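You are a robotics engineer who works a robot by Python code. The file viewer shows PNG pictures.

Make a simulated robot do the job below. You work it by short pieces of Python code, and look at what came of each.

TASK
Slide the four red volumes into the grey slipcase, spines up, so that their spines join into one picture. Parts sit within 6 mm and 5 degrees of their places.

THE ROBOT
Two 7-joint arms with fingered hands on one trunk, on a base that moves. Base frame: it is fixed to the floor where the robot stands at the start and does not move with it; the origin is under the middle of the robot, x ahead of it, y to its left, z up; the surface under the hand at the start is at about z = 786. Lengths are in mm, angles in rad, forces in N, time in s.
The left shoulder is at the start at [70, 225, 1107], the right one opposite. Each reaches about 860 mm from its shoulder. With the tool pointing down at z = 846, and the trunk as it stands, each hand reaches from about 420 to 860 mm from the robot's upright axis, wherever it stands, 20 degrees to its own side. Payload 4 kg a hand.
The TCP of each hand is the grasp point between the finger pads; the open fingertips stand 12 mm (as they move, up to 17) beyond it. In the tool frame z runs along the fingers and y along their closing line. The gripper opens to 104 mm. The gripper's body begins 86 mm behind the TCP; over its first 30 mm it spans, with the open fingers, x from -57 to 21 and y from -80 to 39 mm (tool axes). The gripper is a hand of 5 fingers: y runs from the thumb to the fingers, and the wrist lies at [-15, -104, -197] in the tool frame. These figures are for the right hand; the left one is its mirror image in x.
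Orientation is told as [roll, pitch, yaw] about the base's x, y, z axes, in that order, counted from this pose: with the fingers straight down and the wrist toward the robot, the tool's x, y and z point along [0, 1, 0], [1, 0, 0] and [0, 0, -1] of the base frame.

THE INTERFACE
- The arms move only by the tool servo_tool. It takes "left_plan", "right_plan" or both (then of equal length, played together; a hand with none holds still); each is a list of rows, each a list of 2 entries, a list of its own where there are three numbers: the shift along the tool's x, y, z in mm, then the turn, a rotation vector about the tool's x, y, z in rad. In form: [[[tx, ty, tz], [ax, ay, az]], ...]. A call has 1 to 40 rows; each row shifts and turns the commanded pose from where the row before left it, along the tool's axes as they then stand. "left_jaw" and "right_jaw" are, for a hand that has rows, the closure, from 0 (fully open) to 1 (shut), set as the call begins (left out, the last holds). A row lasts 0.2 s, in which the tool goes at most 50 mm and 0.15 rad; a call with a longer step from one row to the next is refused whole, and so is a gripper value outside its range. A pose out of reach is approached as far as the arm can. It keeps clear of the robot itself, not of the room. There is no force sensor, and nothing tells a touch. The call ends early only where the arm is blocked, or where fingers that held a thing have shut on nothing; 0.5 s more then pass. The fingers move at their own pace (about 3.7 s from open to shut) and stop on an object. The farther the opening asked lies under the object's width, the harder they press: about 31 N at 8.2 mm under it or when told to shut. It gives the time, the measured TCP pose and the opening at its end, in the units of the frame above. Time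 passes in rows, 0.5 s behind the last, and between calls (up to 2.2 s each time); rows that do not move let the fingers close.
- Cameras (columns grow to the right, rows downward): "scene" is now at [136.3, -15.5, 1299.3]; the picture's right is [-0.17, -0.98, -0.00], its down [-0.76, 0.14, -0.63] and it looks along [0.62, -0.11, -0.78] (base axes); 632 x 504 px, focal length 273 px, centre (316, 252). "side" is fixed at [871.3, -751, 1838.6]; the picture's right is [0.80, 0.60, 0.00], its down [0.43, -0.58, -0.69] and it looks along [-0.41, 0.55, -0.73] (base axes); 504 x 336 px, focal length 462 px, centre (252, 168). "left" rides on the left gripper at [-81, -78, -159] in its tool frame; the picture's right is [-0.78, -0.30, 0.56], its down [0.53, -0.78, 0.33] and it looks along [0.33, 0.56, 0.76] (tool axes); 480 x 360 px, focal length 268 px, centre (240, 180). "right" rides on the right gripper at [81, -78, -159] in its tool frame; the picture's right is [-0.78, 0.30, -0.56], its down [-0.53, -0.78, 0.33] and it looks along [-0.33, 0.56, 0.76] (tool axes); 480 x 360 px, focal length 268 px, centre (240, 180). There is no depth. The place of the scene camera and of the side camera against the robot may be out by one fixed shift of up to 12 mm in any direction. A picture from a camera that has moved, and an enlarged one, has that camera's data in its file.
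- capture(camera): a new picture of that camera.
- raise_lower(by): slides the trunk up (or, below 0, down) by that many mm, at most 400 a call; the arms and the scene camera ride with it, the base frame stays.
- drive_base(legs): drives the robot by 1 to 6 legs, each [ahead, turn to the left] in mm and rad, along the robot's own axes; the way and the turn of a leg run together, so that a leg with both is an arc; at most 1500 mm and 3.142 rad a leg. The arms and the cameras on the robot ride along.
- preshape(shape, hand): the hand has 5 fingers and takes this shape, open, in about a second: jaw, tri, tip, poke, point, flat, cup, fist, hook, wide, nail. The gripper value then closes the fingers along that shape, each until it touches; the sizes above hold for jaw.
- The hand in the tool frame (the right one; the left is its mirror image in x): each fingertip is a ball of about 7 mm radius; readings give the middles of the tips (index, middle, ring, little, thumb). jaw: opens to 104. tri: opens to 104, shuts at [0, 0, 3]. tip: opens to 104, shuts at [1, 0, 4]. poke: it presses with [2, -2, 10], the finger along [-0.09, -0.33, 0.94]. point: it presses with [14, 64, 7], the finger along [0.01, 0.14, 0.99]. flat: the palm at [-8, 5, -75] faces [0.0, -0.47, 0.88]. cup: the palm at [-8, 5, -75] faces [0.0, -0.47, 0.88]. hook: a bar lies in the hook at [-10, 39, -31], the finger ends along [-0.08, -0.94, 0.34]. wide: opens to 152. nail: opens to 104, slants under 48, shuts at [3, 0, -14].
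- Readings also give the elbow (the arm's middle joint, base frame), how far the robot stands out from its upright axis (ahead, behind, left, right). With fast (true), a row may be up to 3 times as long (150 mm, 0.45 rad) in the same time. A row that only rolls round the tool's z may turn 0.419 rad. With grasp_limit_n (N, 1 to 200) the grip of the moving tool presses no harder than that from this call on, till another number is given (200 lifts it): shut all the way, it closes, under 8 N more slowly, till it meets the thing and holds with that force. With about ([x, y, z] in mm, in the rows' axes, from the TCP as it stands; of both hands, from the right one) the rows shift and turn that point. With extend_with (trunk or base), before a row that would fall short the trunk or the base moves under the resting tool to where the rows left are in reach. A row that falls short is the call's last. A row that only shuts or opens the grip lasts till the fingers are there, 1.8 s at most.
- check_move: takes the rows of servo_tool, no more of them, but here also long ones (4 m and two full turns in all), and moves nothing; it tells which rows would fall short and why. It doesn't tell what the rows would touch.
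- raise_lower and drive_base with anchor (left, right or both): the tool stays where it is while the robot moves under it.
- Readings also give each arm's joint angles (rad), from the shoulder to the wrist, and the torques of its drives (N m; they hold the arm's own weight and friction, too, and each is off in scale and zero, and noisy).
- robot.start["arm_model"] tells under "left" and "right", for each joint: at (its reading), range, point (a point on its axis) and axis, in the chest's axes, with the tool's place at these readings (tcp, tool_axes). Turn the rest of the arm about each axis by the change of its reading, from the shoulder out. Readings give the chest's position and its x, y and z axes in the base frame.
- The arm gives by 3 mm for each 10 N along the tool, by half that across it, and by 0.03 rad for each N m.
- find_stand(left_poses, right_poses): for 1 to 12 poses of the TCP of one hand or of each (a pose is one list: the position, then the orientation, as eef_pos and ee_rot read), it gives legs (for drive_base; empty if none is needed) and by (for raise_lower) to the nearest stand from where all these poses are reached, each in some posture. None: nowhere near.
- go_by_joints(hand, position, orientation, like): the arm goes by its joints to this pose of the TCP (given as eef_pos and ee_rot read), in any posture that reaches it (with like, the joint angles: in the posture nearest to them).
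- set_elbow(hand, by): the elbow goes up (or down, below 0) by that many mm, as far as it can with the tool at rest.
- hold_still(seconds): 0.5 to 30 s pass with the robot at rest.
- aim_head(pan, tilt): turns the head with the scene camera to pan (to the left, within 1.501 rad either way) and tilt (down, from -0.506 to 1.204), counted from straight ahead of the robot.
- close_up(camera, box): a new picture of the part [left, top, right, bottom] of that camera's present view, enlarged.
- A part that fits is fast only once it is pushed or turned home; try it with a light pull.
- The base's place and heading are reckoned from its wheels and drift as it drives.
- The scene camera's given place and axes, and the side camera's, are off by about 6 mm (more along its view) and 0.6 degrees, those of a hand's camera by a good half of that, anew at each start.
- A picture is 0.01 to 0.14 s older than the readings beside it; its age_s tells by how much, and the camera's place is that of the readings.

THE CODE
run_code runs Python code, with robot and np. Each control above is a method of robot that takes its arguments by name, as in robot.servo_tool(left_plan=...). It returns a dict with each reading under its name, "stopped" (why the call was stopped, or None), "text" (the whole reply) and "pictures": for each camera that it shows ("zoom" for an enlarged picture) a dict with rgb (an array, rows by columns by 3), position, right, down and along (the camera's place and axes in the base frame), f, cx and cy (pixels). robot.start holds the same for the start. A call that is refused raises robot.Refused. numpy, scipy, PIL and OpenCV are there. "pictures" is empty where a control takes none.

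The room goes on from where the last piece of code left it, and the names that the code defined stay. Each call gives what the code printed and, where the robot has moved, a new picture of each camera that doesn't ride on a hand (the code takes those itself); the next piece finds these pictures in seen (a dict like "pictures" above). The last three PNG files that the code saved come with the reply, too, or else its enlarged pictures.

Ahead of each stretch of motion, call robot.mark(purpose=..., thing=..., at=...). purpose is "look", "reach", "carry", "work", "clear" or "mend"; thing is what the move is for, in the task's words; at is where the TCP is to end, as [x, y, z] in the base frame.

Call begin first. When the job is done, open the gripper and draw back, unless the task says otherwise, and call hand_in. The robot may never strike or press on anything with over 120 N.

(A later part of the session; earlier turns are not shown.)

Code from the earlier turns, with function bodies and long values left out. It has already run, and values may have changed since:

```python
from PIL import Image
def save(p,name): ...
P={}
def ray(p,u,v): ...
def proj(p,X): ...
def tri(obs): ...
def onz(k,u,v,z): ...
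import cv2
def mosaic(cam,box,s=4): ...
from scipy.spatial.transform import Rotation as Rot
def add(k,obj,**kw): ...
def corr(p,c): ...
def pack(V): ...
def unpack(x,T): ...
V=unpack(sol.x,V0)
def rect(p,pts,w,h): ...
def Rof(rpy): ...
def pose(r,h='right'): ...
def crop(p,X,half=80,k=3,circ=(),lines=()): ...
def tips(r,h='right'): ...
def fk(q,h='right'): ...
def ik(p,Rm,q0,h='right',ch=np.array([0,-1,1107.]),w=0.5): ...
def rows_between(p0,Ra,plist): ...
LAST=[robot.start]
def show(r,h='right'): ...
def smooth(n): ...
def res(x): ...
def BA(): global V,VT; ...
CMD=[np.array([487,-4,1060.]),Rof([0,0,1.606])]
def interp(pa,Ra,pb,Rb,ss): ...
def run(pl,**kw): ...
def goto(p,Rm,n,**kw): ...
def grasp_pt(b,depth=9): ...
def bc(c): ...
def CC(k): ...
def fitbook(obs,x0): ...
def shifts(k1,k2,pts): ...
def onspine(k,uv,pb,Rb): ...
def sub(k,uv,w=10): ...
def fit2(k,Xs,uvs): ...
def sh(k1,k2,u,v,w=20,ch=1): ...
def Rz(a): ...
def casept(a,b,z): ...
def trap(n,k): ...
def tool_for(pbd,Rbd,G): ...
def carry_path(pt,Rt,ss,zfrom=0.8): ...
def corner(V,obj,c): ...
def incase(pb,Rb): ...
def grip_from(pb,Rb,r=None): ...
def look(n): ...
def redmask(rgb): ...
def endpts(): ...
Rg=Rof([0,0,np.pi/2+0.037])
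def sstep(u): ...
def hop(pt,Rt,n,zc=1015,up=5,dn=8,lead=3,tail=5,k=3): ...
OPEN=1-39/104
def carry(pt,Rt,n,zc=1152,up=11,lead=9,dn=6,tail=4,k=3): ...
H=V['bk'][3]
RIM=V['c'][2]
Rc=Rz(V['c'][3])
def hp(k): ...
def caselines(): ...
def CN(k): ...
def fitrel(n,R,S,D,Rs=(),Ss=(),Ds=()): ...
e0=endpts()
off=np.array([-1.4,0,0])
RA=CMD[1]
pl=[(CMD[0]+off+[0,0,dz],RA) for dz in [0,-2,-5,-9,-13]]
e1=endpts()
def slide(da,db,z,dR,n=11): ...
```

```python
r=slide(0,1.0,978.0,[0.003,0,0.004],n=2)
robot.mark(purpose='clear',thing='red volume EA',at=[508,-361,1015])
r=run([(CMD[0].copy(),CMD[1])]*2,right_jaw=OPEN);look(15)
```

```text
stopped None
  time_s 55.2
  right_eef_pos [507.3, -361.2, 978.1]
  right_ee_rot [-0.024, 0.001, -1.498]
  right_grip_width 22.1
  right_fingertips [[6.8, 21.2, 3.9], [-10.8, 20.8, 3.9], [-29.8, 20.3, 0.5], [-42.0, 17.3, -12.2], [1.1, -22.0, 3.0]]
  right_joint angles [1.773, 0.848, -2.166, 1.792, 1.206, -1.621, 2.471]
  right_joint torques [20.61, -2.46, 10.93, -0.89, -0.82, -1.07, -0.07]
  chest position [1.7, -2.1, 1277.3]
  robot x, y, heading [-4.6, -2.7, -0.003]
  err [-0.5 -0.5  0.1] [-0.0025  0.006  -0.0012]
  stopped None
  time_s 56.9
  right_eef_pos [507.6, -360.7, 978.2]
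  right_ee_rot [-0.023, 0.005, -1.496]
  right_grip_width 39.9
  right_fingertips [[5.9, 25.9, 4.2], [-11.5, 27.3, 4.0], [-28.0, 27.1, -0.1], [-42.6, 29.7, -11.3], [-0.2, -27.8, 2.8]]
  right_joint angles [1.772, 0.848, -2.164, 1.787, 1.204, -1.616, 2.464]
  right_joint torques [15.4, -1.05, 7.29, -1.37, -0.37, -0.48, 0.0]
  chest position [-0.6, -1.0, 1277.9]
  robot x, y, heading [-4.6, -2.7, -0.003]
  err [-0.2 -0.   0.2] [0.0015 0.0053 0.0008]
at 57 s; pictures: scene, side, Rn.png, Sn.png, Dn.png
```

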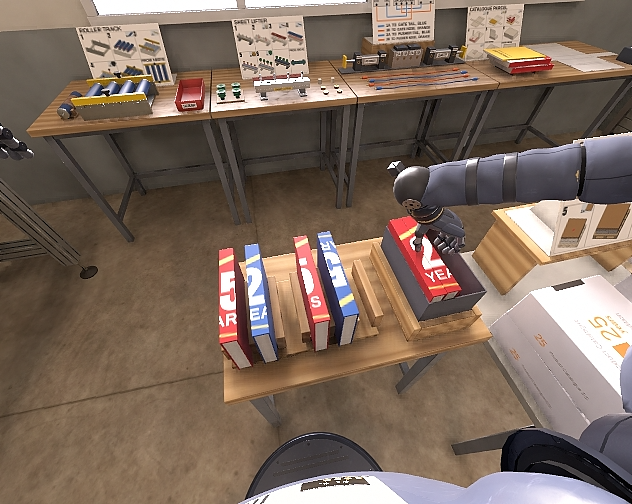

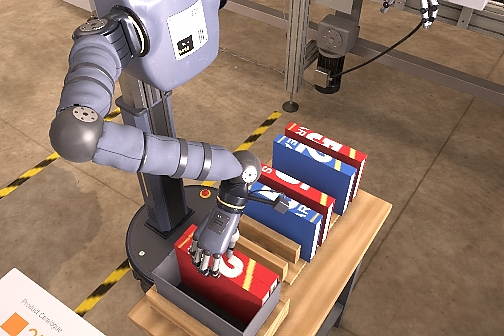

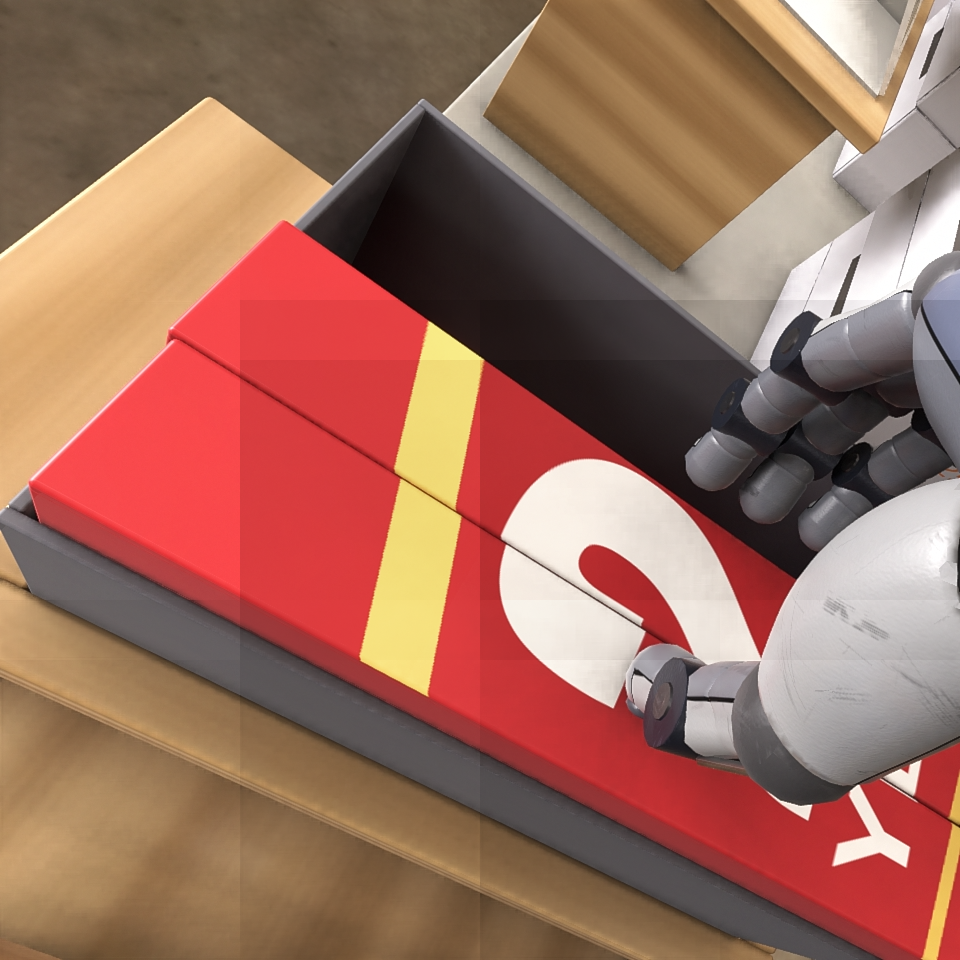

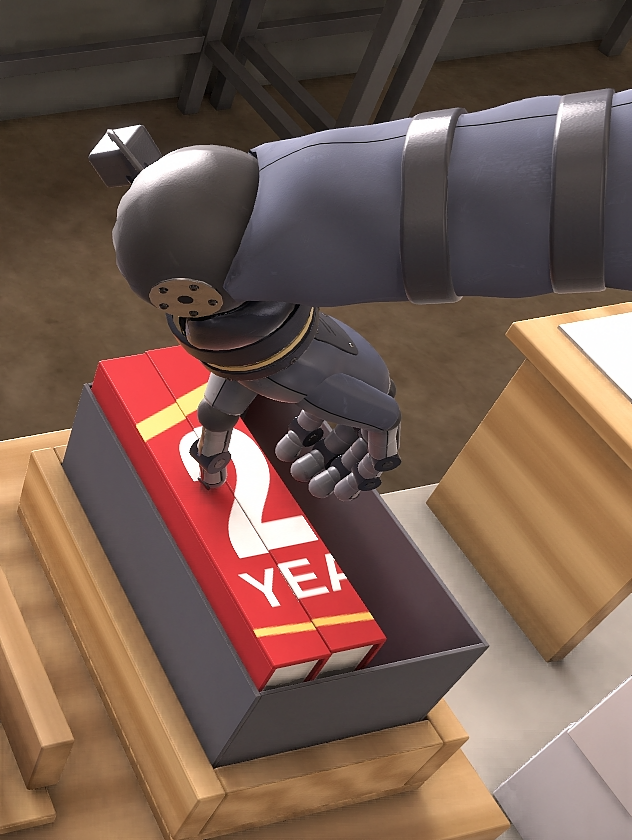

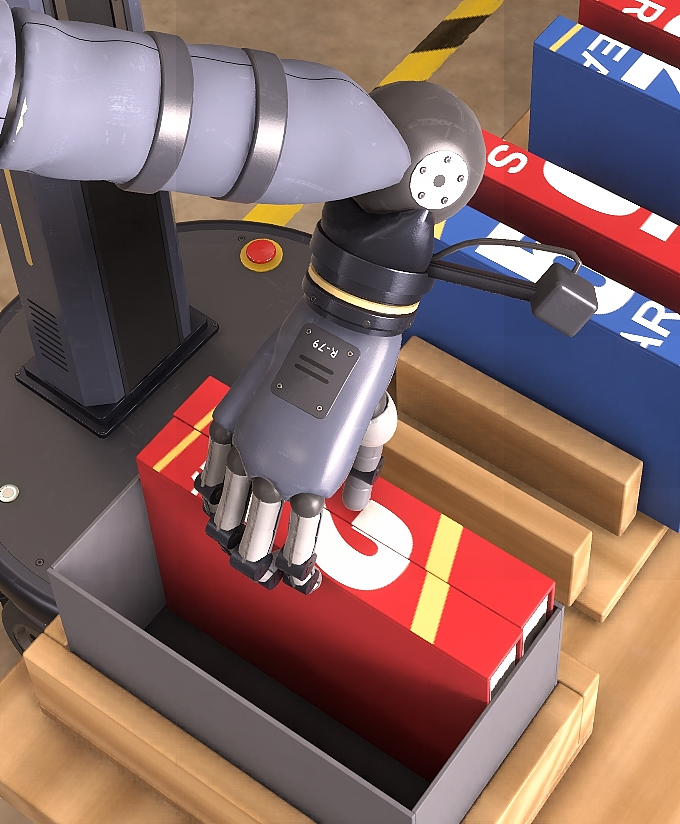

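```python
pE,RE=fitrel(15,dict(FR=(284,219),FL=(167,331)),dict(FL=(146,352),NL=(331,653),NR=(387,640)),dict(NR=(137,458),FL=(523,631),FR=(488,677),NRb=(167,604)),Rs=[('c','FR',(423,98))])
V['hE']=np.r_[pE,Rot.from_matrix(RE).as_rotvec()]
g=grasp_pt('b1',7)+[0,0.7,0];print(g)
pl=hop(g,Rg,25,zc=1020,up=4,lead=2)
c=robot.check_move(right_plan=rows_between(CMD[0],CMD[1],pl));print(c['text'])
if 'every row' in c['text']:
    robot.mark(purpose='reach',thing='red volume AR',at=g.tolist())
    r=run(pl)
    P['R16']=mosaic('right',[0,40,320,360],3);save(P['R16'],'Rn.png')
    P['S16']=mosaic('scene',[190,200,348,380],4);save(P['S16'],'Sn.png')
    P['D16']=mosaic('side',[140,130,310,336],4);save(P['D16'],'Dn.png')
```

```text
book [ 502.4625 -360.7138  966.0827    0.0078    0.002     0.0382] res [-0.9  1.   0.8 -0.6  0.2 -0.7 -0.2  0.   0.1 -1.4 -0.5 -0.2  1.1  0.4  0.4  1.1 -0.4 -0.  -1.6 -2.2 -0.2 -1.  -0.3  1.3  1.3  1.8 -0.   0.3  0.9
 -0.2]
   FL [120.4  35.3 966. ]   FR [120.3   2.  965.7]   NL [-118.9   35.5  966.4]   NR [-118.9    2.3  966.2]
   FLb [120.1  36.6 796.8]   FRb [120.    3.4 796.5]   NLb [-119.2   36.8  797.2]   NRb [-119.2    3.6  796.9]
  in hand [-4.8441 -0.3095 12.2336]
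[478.848  120.3608 955.4789]
every row is in reach
right fingertips at the last pose, as now bent (base frame): [[471.0, 146.0, 951.0], [488.0, 148.0, 951.0], [505.0, 148.0, 955.0], [520.0, 151.0, 967.0], [479.0, 92.0, 952.0]]
  stopped None
  time_s 63.7
  right_eef_pos [478.4, 120.6, 955.0]
  right_ee_rot [0.002, -0.001, 1.607]
  right_grip_width 40.3
  right_fingertips [[5.9, 25.9, 4.2], [-11.5, 27.3, 4.0], [-28.0, 27.1, -0.1], [-42.6, 29.7, -11.3], [-0.2, -27.8, 2.8]]
  right_joint angles [1.529, 0.159, -1.906, 1.445, 1.897, -0.632, -0.518]
  right_joint torques [18.98, -0.01, 9.54, -0.08, 0.21, 0.72, -0.03]
  chest position [-0.4, -0.9, 1277.5]
  robot x, y, heading [-4.6, -2.7, -0.003]
  err [-0.4  0.2 -0.5] [ 0.0009  0.002  -0.0008]
at 64 s; pictures: scene, side, Rn.png, Sn.png, Dn.png
```

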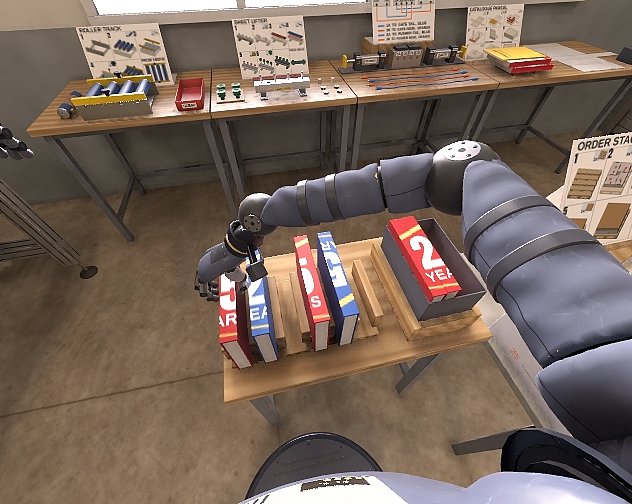

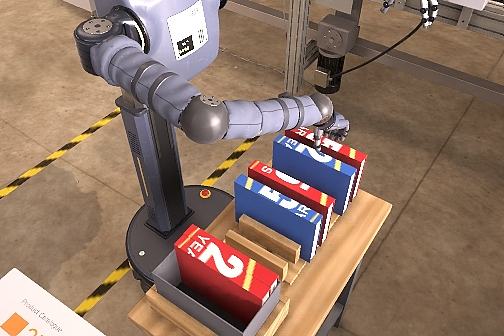

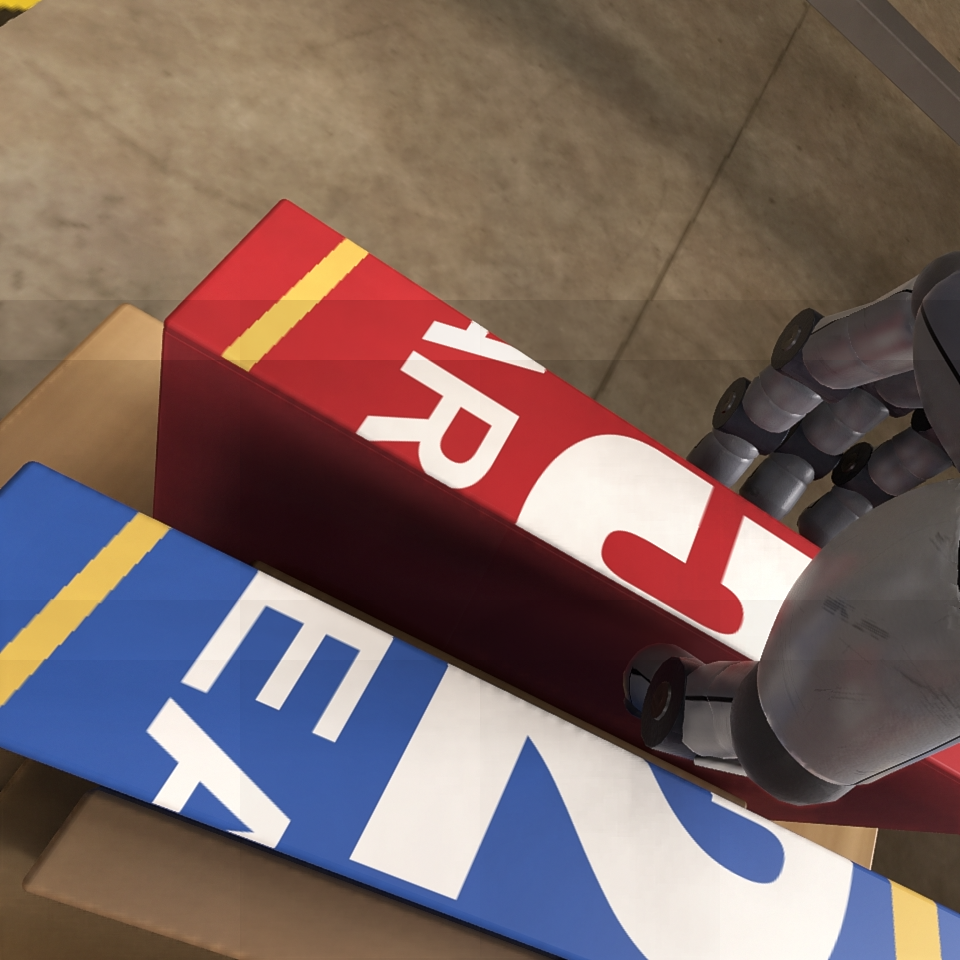

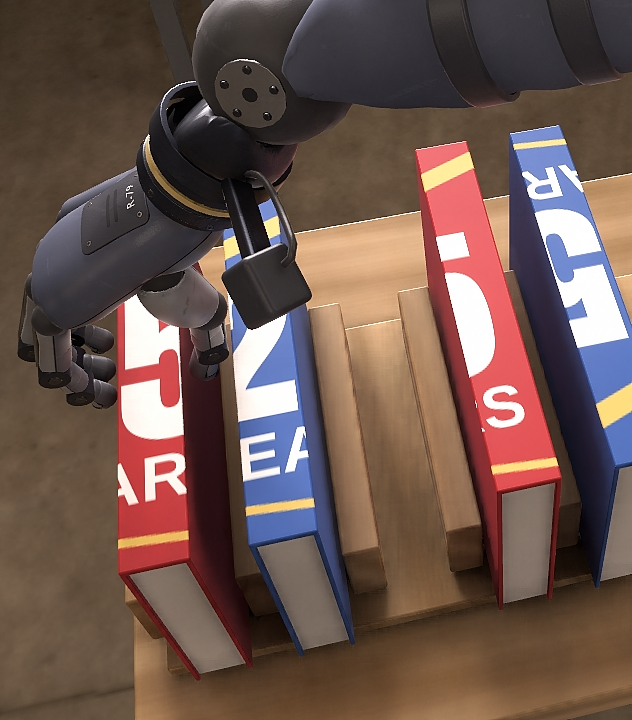

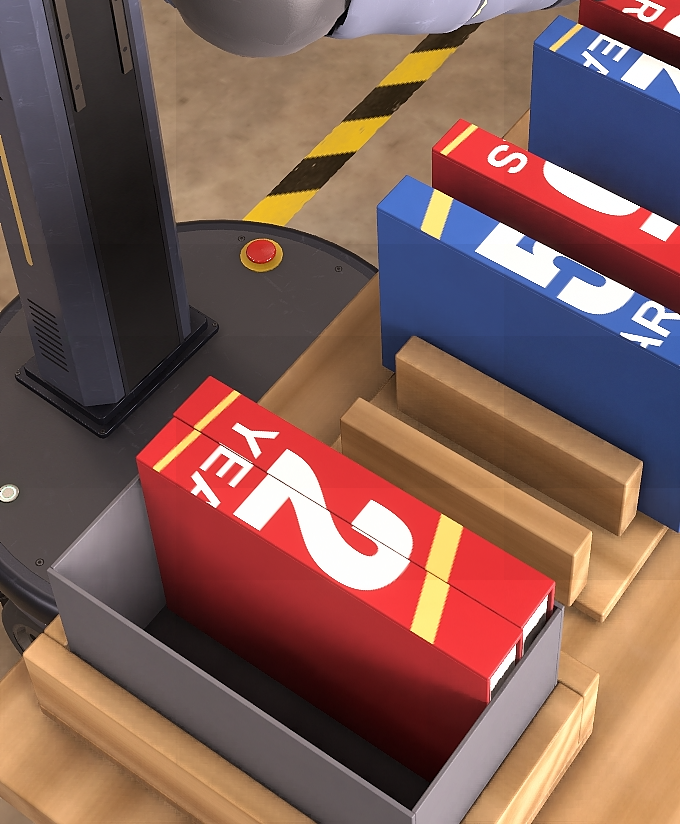

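```python
r=run([(CMD[0].copy(),CMD[1])]*2,right_jaw=1.0)
pt=casept(-5.5,-22,RIM+8+H-5);Rt=Rof([-0.004,0.003,np.pi/2+V['c'][3]+0.015])
pl=carry(pt,Rt,18,k=5)
c=robot.check_move(right_plan=rows_between(CMD[0],CMD[1],pl));print(c['text'])
if 'every row' in c['text'] and 20<r['right_grip_width']<34:
    robot.mark(purpose='carry',thing='red volume AR',at=casept(-5.5,-14,978).tolist())
    r=run(pl);look(17)
```

```text
stopped None
  time_s 65.1
  right_eef_pos [478.8, 120.5, 955.1]
  right_ee_rot [0.002, 0.002, 1.611]
  right_grip_width 25.1
  right_fingertips [[5.5, 21.1, 3.9], [-13.0, 20.1, 3.7], [-27.5, 21.8, -0.4], [-42.4, 17.4, -12.6], [-0.6, -21.2, 3.0]]
  right_joint angles [1.529, 0.161, -1.902, 1.445, 1.899, -0.635, -0.525]
  right_joint torques [18.51, -0.54, 9.35, -1.02, 0.25, 0.96, 0.1]
  chest position [-0.7, -0.9, 1277.5]
  robot x, y, heading [-4.6, -2.7, -0.003]
  err [-0.   0.1 -0.4] [-0.0021  0.0019  0.0032]
every row is in reach
right fingertips at the last pose, as now bent (base frame): [[492.0, -381.0, 1108.0], [509.0, -380.0, 1108.0], [524.0, -378.0, 1112.0], [540.0, -382.0, 1124.0], [500.0, -423.0, 1109.0]]
  stopped None
  time_s 72.4
  right_eef_pos [497.9, -402.5, 1112.4]
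  right_ee_rot [-0.001, 0.001, 1.623]
  right_grip_width 24.2
  right_fingertips [[7.5, 20.7, 3.7], [-13.0, 20.1, 3.7], [-27.9, 20.8, 0.6], [-42.4, 17.4, -12.6], [-0.7, -21.8, 3.3]]
  right_joint angles [1.723, 1.201, -1.679, 1.333, 2.257, -1.557, -1.484]
  right_joint torques [18.38, -1.67, 12.84, -0.57, 1.59, 0.04, 0.1]
  chest position [1.9, -2.4, 1277.4]
  robot x, y, heading [-4.6, -2.7, -0.003]
  err [ 0.1 -0.8  0.1] [ 0.0018  0.0031 -0.0021]
at 72 s; pictures: scene, side, Rn.png, Sn.png, Dn.png
```

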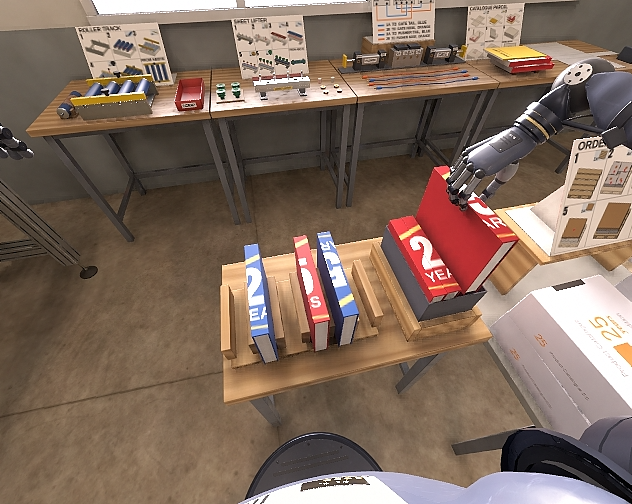

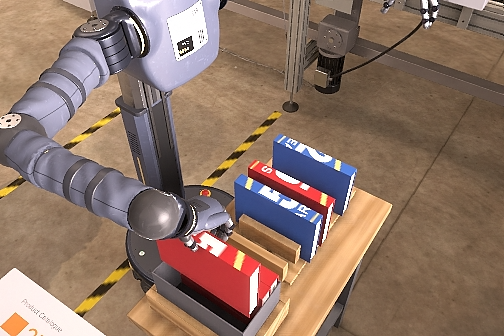

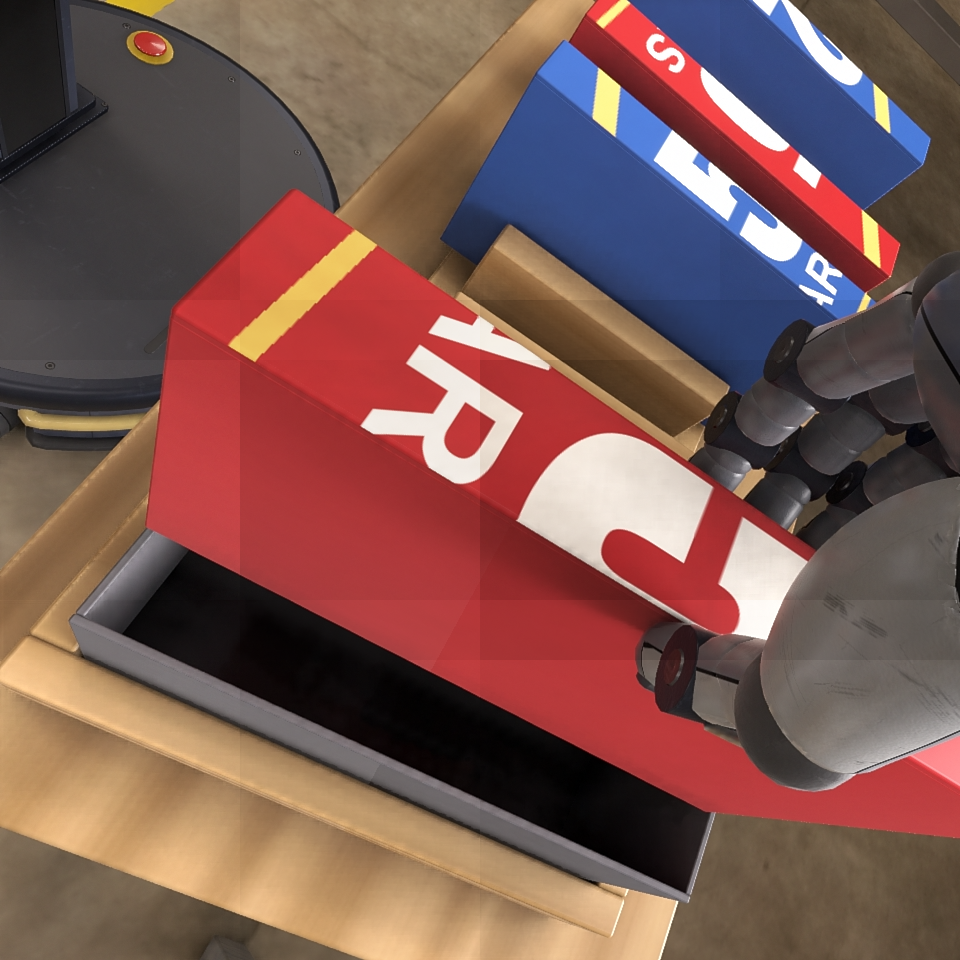

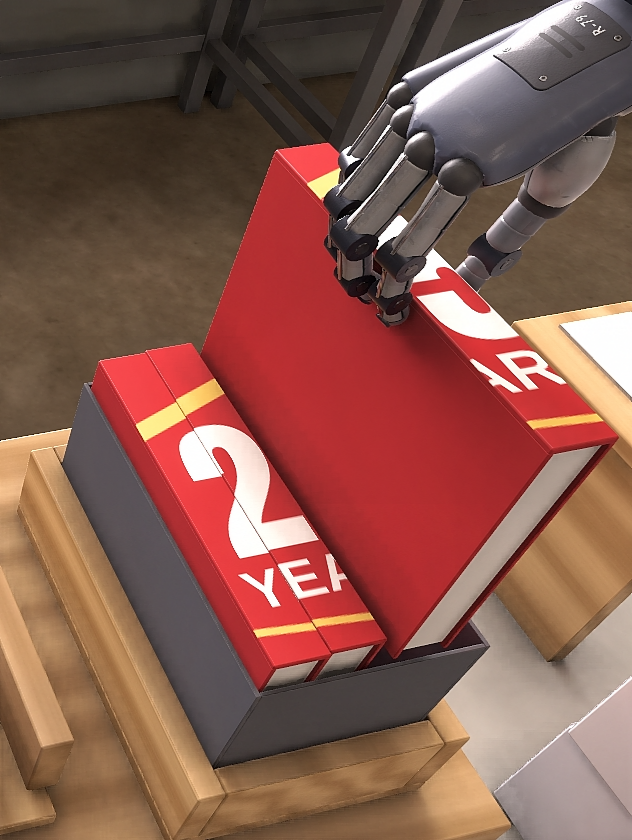

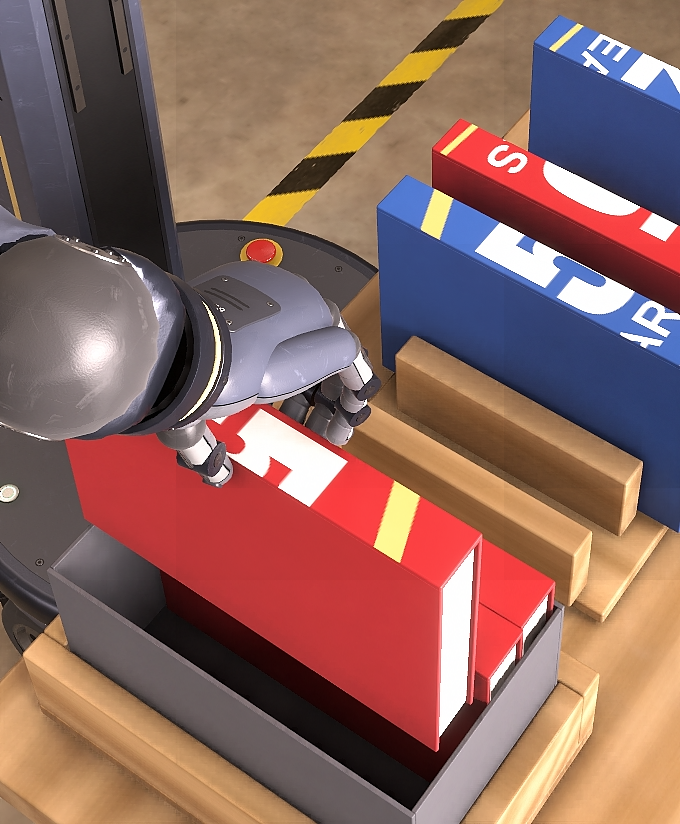

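```python
SC=dict(FL=(84,383.5),NL=(258,695),NR=(490,645));DC=dict(NR=(46,570),FL=(563,607))
pb,Rb=fitrel(17,dict(NL=(295,188),NR=(173,308),NRb=(146,527),FRb=(706,811)),dict(FL=(277,150),FR=(329,142),NL=(552,451),NR=(619,437),NLb=(393,660),NRb=(445,648)),dict(FL=(483,536),FR=(441,588),NRb=(84,518),FRb=(437,752),FLb=(473,704)),Rs=[('c','NR',(68,619)),('c','FR',(691,902))])
Image.fromarray(np.hstack([crop(P['R17'],(140,540),50,5),crop(P['R17'],(705,830),50,5),crop(P['D17'],(90,525),50,5)])).save('t.png')
```

```text
book [ 502.9978 -403.2571 1116.7873    0.0091    0.021     0.0404] res [ 0.  -1.   0.4  1.2 -0.6 -0.9  0.5  0.1  1.   2.1 -1.  -0.1 -0.6  0.3 -0.   1.   0.1 -0.3 -0.5  1.1 -0.6 -1.6  1.  -1.2  1.  -0.8  0.   1.4  0.3
  0.1 -1.  -1.3 -0.6  0.7  0.9  0.8 -0.6  1.  -0.4 -1.1  0.6  0.1  0.9 -0.1]
   FL [ 119.2   -7.  1114.5]   FR [ 119.2  -40.2 1114.1]   NL [-120.    -7.3 1119.4]   NR [-120.   -40.5 1119.1]
   FLb [115.6  -5.4 945.3]   FRb [115.7 -38.6 944.9]   NLb [-123.5   -5.7  950.2]   NRb [-123.5  -38.9  949.9]
  in hand [-5.0557 -1.0265 -4.3812]
at 72 s; pictures: t.png
```

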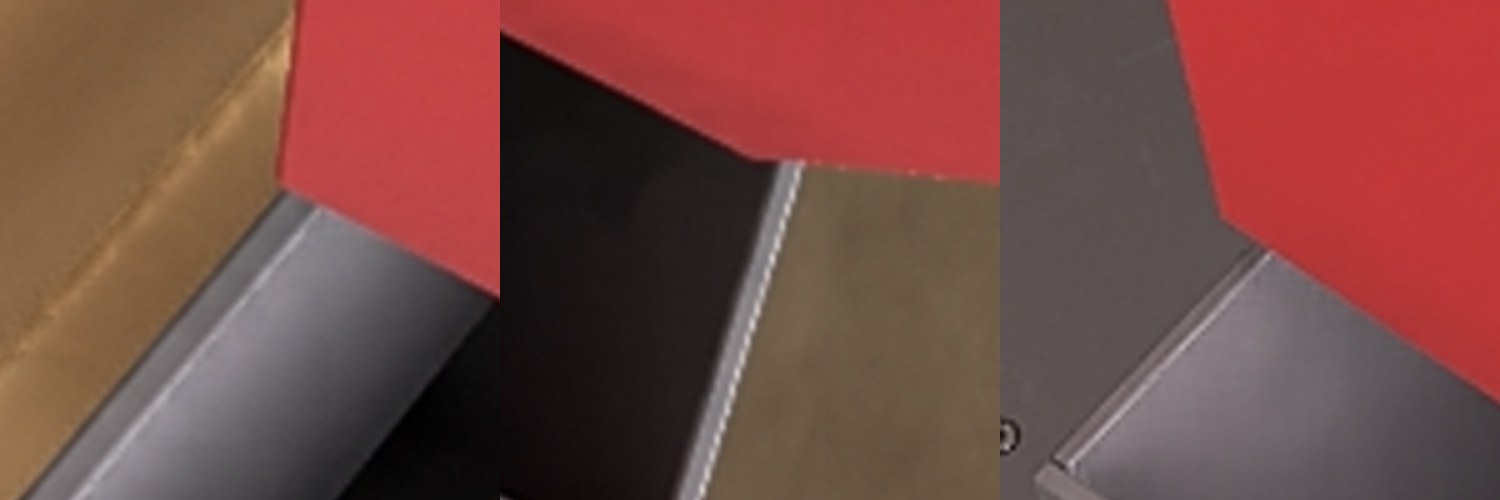

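```python
G=grip_from(pb,Rb)
pt,Rt=tool_for(casept(0,-19,RIM+3.5+H),Rc,G);print(pt-CMD[0])
r=run(interp(CMD[0],CMD[1],pt,Rt,[.35,.8,1,1]));look(18)
```

```text
[ 0.3749  3.9377 -4.0005]
  stopped None
  time_s 73.5
  right_eef_pos [498.9, -398.5, 1108.3]
  right_ee_rot [-0.02, 0.004, 1.625]
  right_grip_width 24.0
  right_fingertips [[7.5, 20.7, 3.7], [-10.7, 21.7, 4.1], [-27.6, 21.5, 0.1], [-42.4, 17.4, -12.6], [-0.7, -21.8, 3.3]]
  right_joint angles [1.714, 1.208, -1.676, 1.361, 2.248, -1.527, -1.482]
  right_joint torques [19.18, -2.8, 13.27, -0.94, 1.6, 0.12, 0.14]
  chest position [2.1, -2.4, 1277.4]
  robot x, y, heading [-4.6, -2.7, -0.003]
  err [ 0.7 -0.7 -0. ] [0.0067 0.002  0.0032]
at 74 s; pictures: scene, side, Rn.png, Sn.png, Dn.png
```

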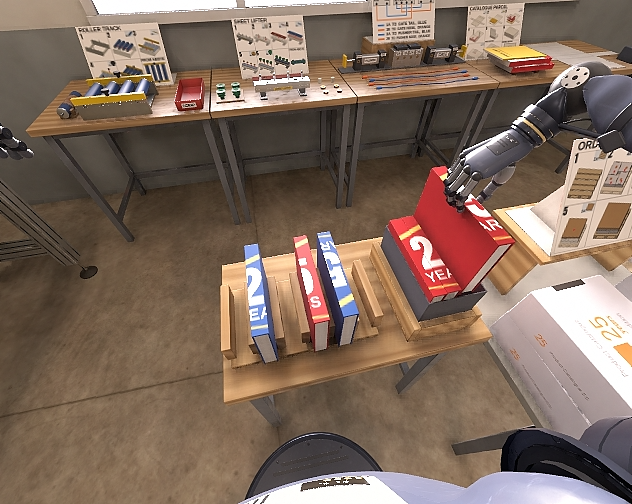

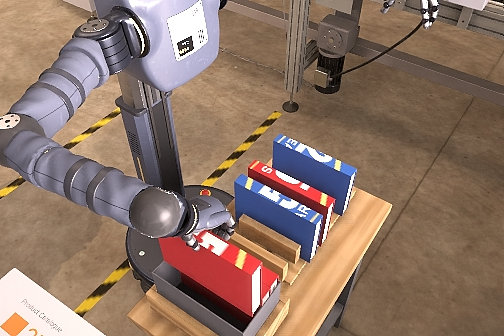

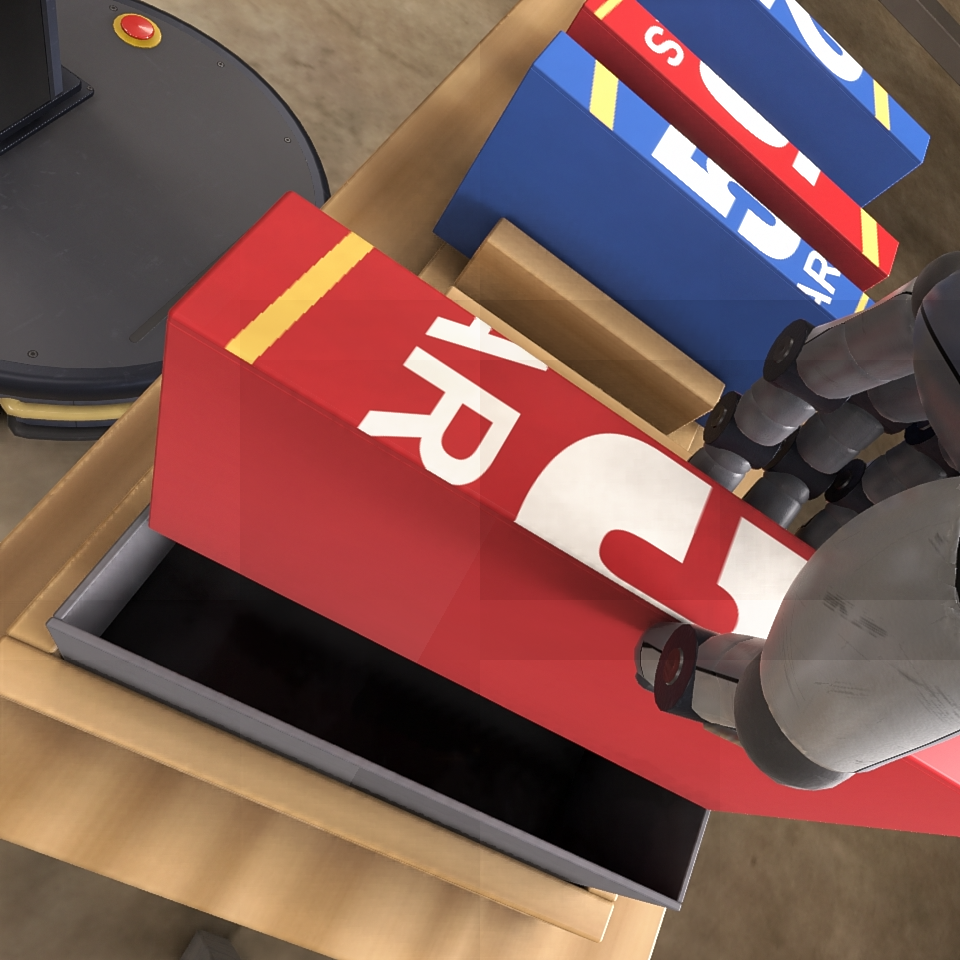

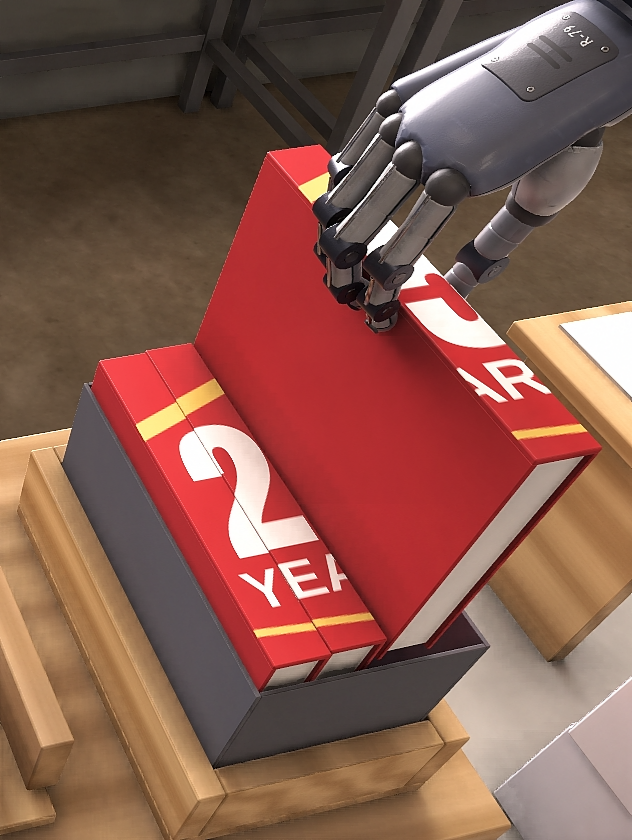

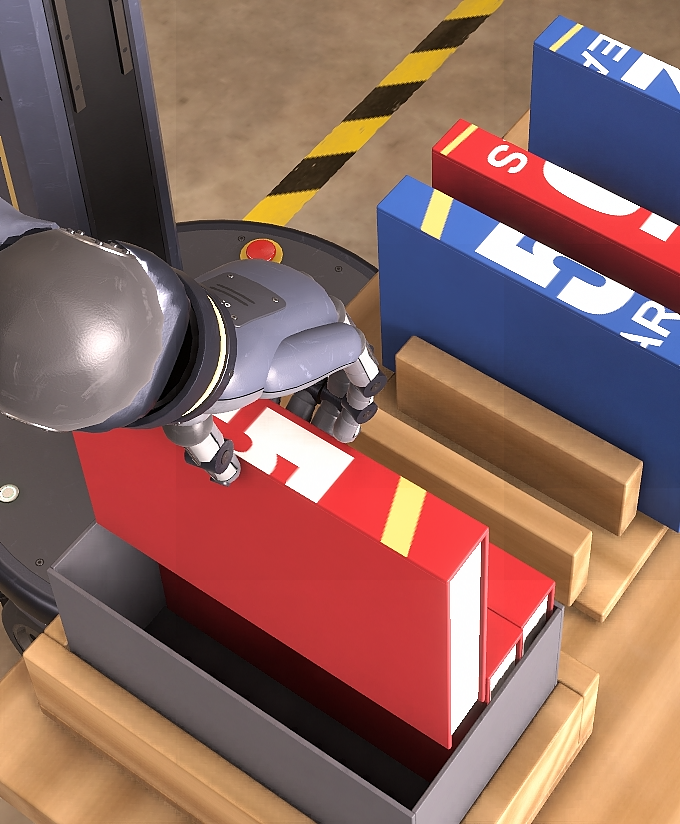

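```python
pb,Rb=fitrel(18,dict(NL=(291,190),NR=(168,313),NRb=(149,526),FRb=(704,808)),dict(FL=(267,152),FR=(320,144),NL=(534,462),NR=(602,448),NRb=(429,649)),dict(FL=(489,528),FR=(448,580),NRb=(96,521),FRb=(449,749),FLb=(485,701)),Rs=[('c','NR',(45,623)),('c','FR',(682,910))])
Image.fromarray(np.hstack([crop(P['R18'],(145,530),40,6),crop(P['R18'],(705,820),40,6),crop(P['D18'],(95,525),40,6)])).save('t.png')
```

```text
book [ 503.1576 -398.5339 1112.7839    0.0112   -0.0002    0.0437] res [-0.8  0.   1.  -0.5 -1.3 -0.5  2.9  0.2  0.4  1.2 -2.2 -0.1  0.1  0.8 -0.5  1.4  1.1 -0.7 -1.1  0.5  0.2 -0.9  0.8 -1.3 -0.1  0.9  0.3 -0.5 -0.5
 -0.1 -0.5  1.7  1.1  1.1 -0.5  0.6 -0.8 -1.6  0.4 -0.5  0.7 -0.9]
   FL [ 119.5   -1.9 1113. ]   FR [ 119.6  -35.1 1112.6]   NL [-119.8   -3.  1112.9]   NR [-119.6  -36.2 1112.6]
   FLb [119.5  -0.  943.8]   FRb [119.7 -33.2 943.4]   NLb [-119.7   -1.1  943.7]   NRb [-119.6  -34.3  943.3]
  in hand [-4.3383 -0.2824 -4.3969]
at 74 s; pictures: t.png
```

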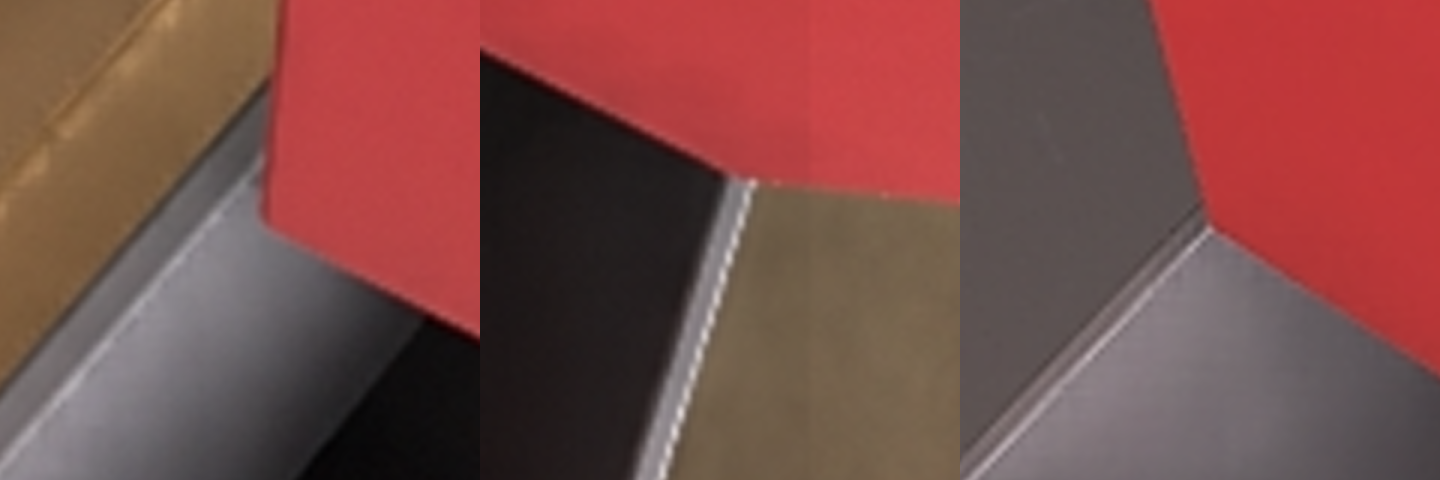

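```python
def endpts():
    z=robot.close_up(camera='right',box=[20,80,180,200])['pictures']['zoom']
    a=z['rgb'].astype(int);m=((a[...,0]>2*a[...,1]+10)&(a[...,0]>60)).astype(np.uint8);m=cv2.morphologyEx(m,cv2.MORPH_OPEN,np.ones((2,2),np.uint8))
    n,lab,st,_=cv2.connectedComponentsWithStats(m);m=lab==1+np.argmax(st[1:,4])
    vs,us=np.nonzero(m);i=vs==vs.min()
    return np.array([us[i].mean()+60,vs.min()+120])
e0=endpts();print(e0)
r=run([(CMD[0]+[0,0,dz],CMD[1]) for dz in [-2,-5,-9,-13]]);e1=endpts();print(e1)
if np.linalg.norm(e1-e0)<5 and abs(r['right_eef_pos'][2]-CMD[0][2])<2:
    r=slide(0,4.7,979,[-0.006,0,-0.003])
look(19)
```

```text
[291. 192.]
  stopped None
  time_s 74.6
  right_eef_pos [498.8, -397.3, 1095.3]
  right_ee_rot [-0.02, 0.004, 1.625]
  right_grip_width 24.0
  right_fingertips [[7.5, 20.7, 3.7], [-10.7, 21.7, 4.1], [-27.7, 21.1, 0.0], [-42.4, 17.4, -12.6], [-0.7, -21.8, 3.3]]
  right_joint angles [1.686, 1.21, -1.677, 1.363, 2.244, -1.503, -1.497]
  right_joint torques [17.95, -1.89, 12.87, -0.37, 1.55, 0.23, 0.05]
  chest position [2.0, -2.4, 1277.4]
  robot x, y, heading [-4.6, -2.7, -0.003]
  err [ 0.6  0.5 -0. ] [0.0067 0.002  0.0032]
[288.5 193. ]
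  stopped None
  time_s 77.2
  right_eef_pos [498.7, -394.0, 979.8]
  right_ee_rot [-0.023, 0.015, 1.625]
  right_grip_width 24.0
  right_fingertips [[7.5, 20.7, 3.7], [-10.7, 21.7, 4.1], [-27.7, 21.1, 0.0], [-42.4, 17.4, -12.6], [1.7, -22.6, 3.6]]
  right_joint angles [1.466, 1.175, -1.735, 1.335, 2.246, -1.279, -1.656]
  right_joint torques [17.9, 0.66, 12.98, -0.01, 1.72, -0.13, 0.03]
  chest position [1.8, -2.6, 1277.7]
  robot x, y, heading [-4.6, -2.7, -0.003]
  err [ 0.7 -0.9  0.8] [ 0.0019 -0.0015  0.0063]
at 77 s; pictures: scene, side, Rn.png, Sn.png, Dn.png
```

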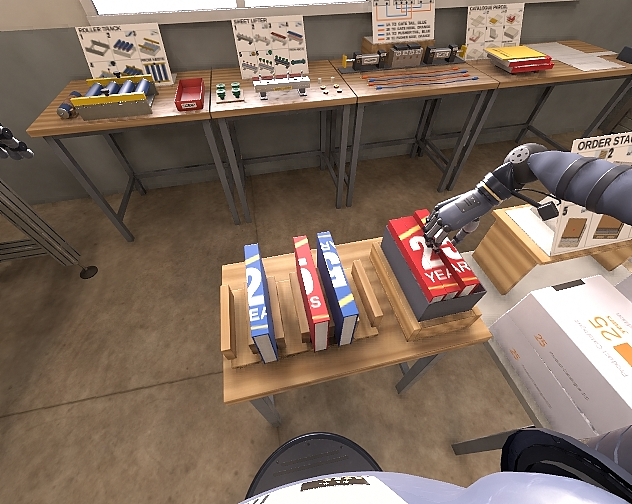

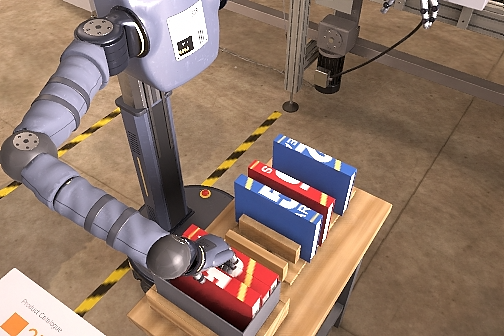

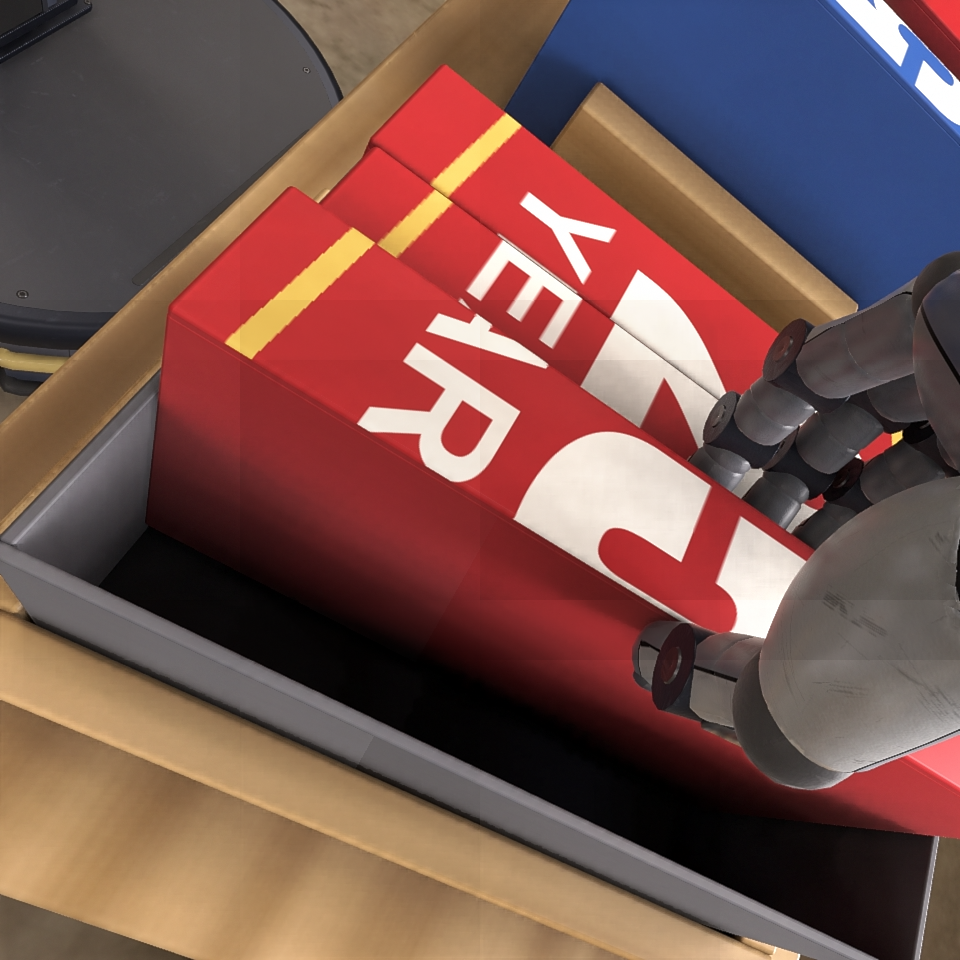

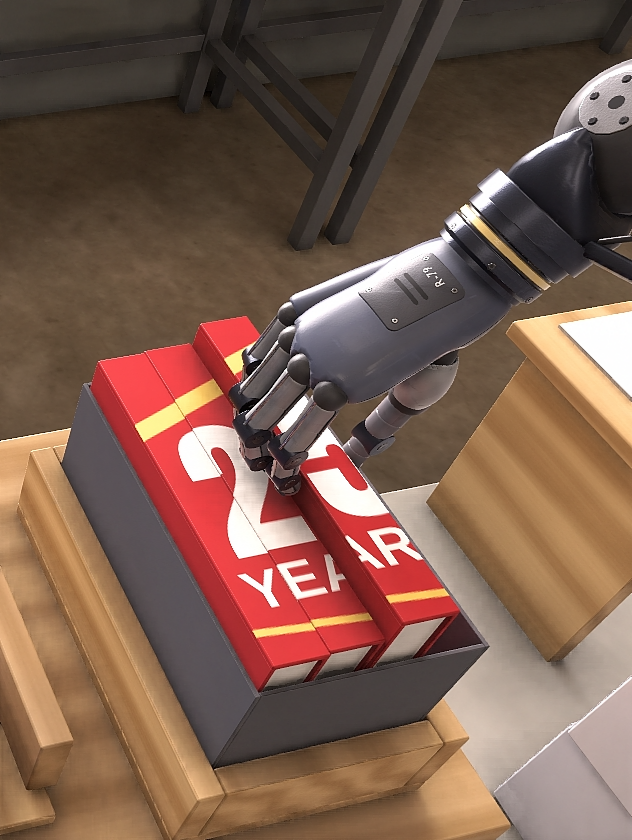

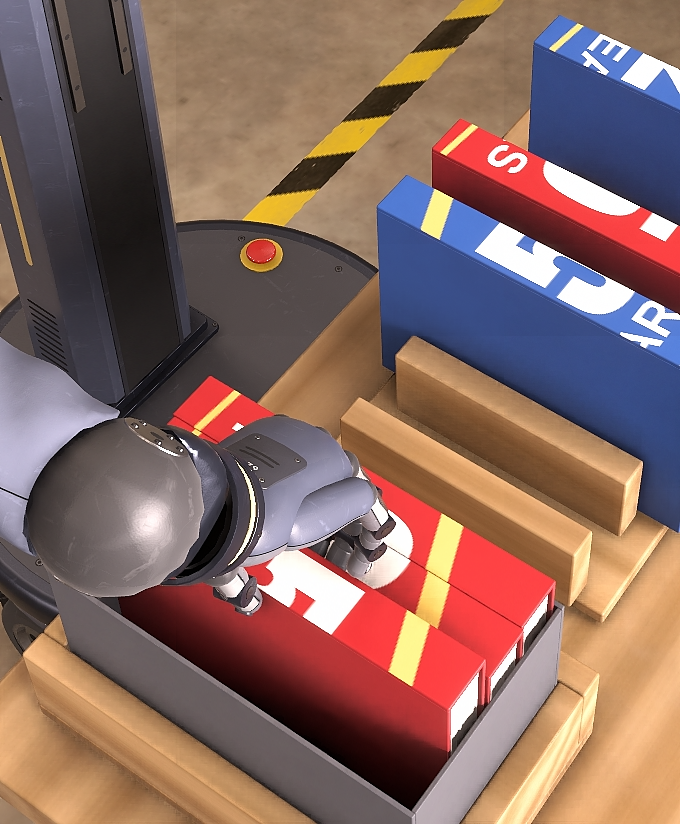

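```python
DC=dict(FL=(563,607),FR=(416,818))
pb,Rb=fitrel(19,dict(NL=(290,185),NR=(168,306),NRb=(147,524)),dict(FL=(199,324),FR=(246,316),NL=(402,623),NR=(460,610)),dict(FL=(485,659),FR=(448,708)),Rs=[('hY','NL',(445,64))])
print(np.array(tips(LAST[-1])).round(1))
```

```text
book [ 501.5118 -394.2561  984.8413    0.0016   -0.0008    0.0371] res [ 0.8 -0.4 -0.5  0.5 -0.6 -0.2 -0.4 -0.2  1.  -0.5  0.1 -0.2  0.8  0.3 -1.   1.3  0.4 -0.7 -0.4  0.9 -0.3 -0.7  0.9 -0.7  0.7  0.6  1.3  0.  -3.1
  0.1]
   FL [118.1   1.7 985. ]   FR [118.  -31.6 984.9]   NL [-121.1    2.2  984.8]   NR [-121.2  -31.1  984.7]
   FLb [118.2   1.9 815.7]   FRb [118.2 -31.3 815.7]   NLb [-121.     2.4  815.5]   NRb [-121.1  -30.8  815.5]
  in hand [-2.9088 -0.4836 -4.969 ]
[[ 490.2 -373.8  975.6]
 [ 508.3 -371.8  975.6]
 [ 525.2 -371.4  980.1]
 [ 539.8 -374.1  993.1]
 [ 498.3 -416.7  976.5]]
at 77 s; pictures: none, as the robot has not moved
```

```python
r=slide(0.8,0.4,977.0,[0,0,0],n=2)
robot.mark(purpose='clear',thing='red volume AR',at=[499,-393,1015])
r=run([(CMD[0].copy(),CMD[1])]*2,right_jaw=OPEN);look(20)
```

```text
stopped None
  time_s 77.6
  right_eef_pos [498.7, -394.8, 978.7]
  right_ee_rot [-0.023, 0.015, 1.623]
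  right_grip_width 24.0
  right_fingertips [[7.8, 21.3, 3.2], [-10.7, 21.7, 4.1], [-27.7, 21.1, 0.0], [-42.4, 17.4, -12.6], [1.7, -22.6, 3.6]]
  right_joint angles [1.464, 1.175, -1.733, 1.335, 2.246, -1.278, -1.656]
  right_joint torques [17.77, -0.34, 12.94, 1.6, 1.81, 0.14, 0.03]
  chest position [1.8, -2.6, 1277.7]
  robot x, y, heading [-4.6, -2.7, -0.003]
  err [-0.1 -2.2  1.7] [ 0.0019 -0.0015  0.0043]
  stopped None
  time_s 79.4
  right_eef_pos [498.3, -393.5, 977.5]
  right_ee_rot [-0.023, 0.015, 1.623]
  right_grip_width 38.2
  right_fingertips [[5.9, 26.9, 3.6], [-11.7, 26.6, 4.5], [-28.0, 27.0, -0.5], [-42.3, 29.2, -11.7], [-0.5, -27.6, 3.6]]
  right_joint angles [1.461, 1.169, -1.731, 1.326, 2.25, -1.279, -1.66]
  right_joint torques [12.51, 1.14, 8.54, -0.72, 0.45, 0.14, -0.12]
  chest position [0.1, -0.9, 1278.5]
  robot x, y, heading [-4.6, -2.7, -0.003]
  err [-0.5 -0.9  0.5] [ 0.0019 -0.0015  0.0043]
at 79 s; pictures: scene, side, Rn.png, Sn.png, Dn.png
```

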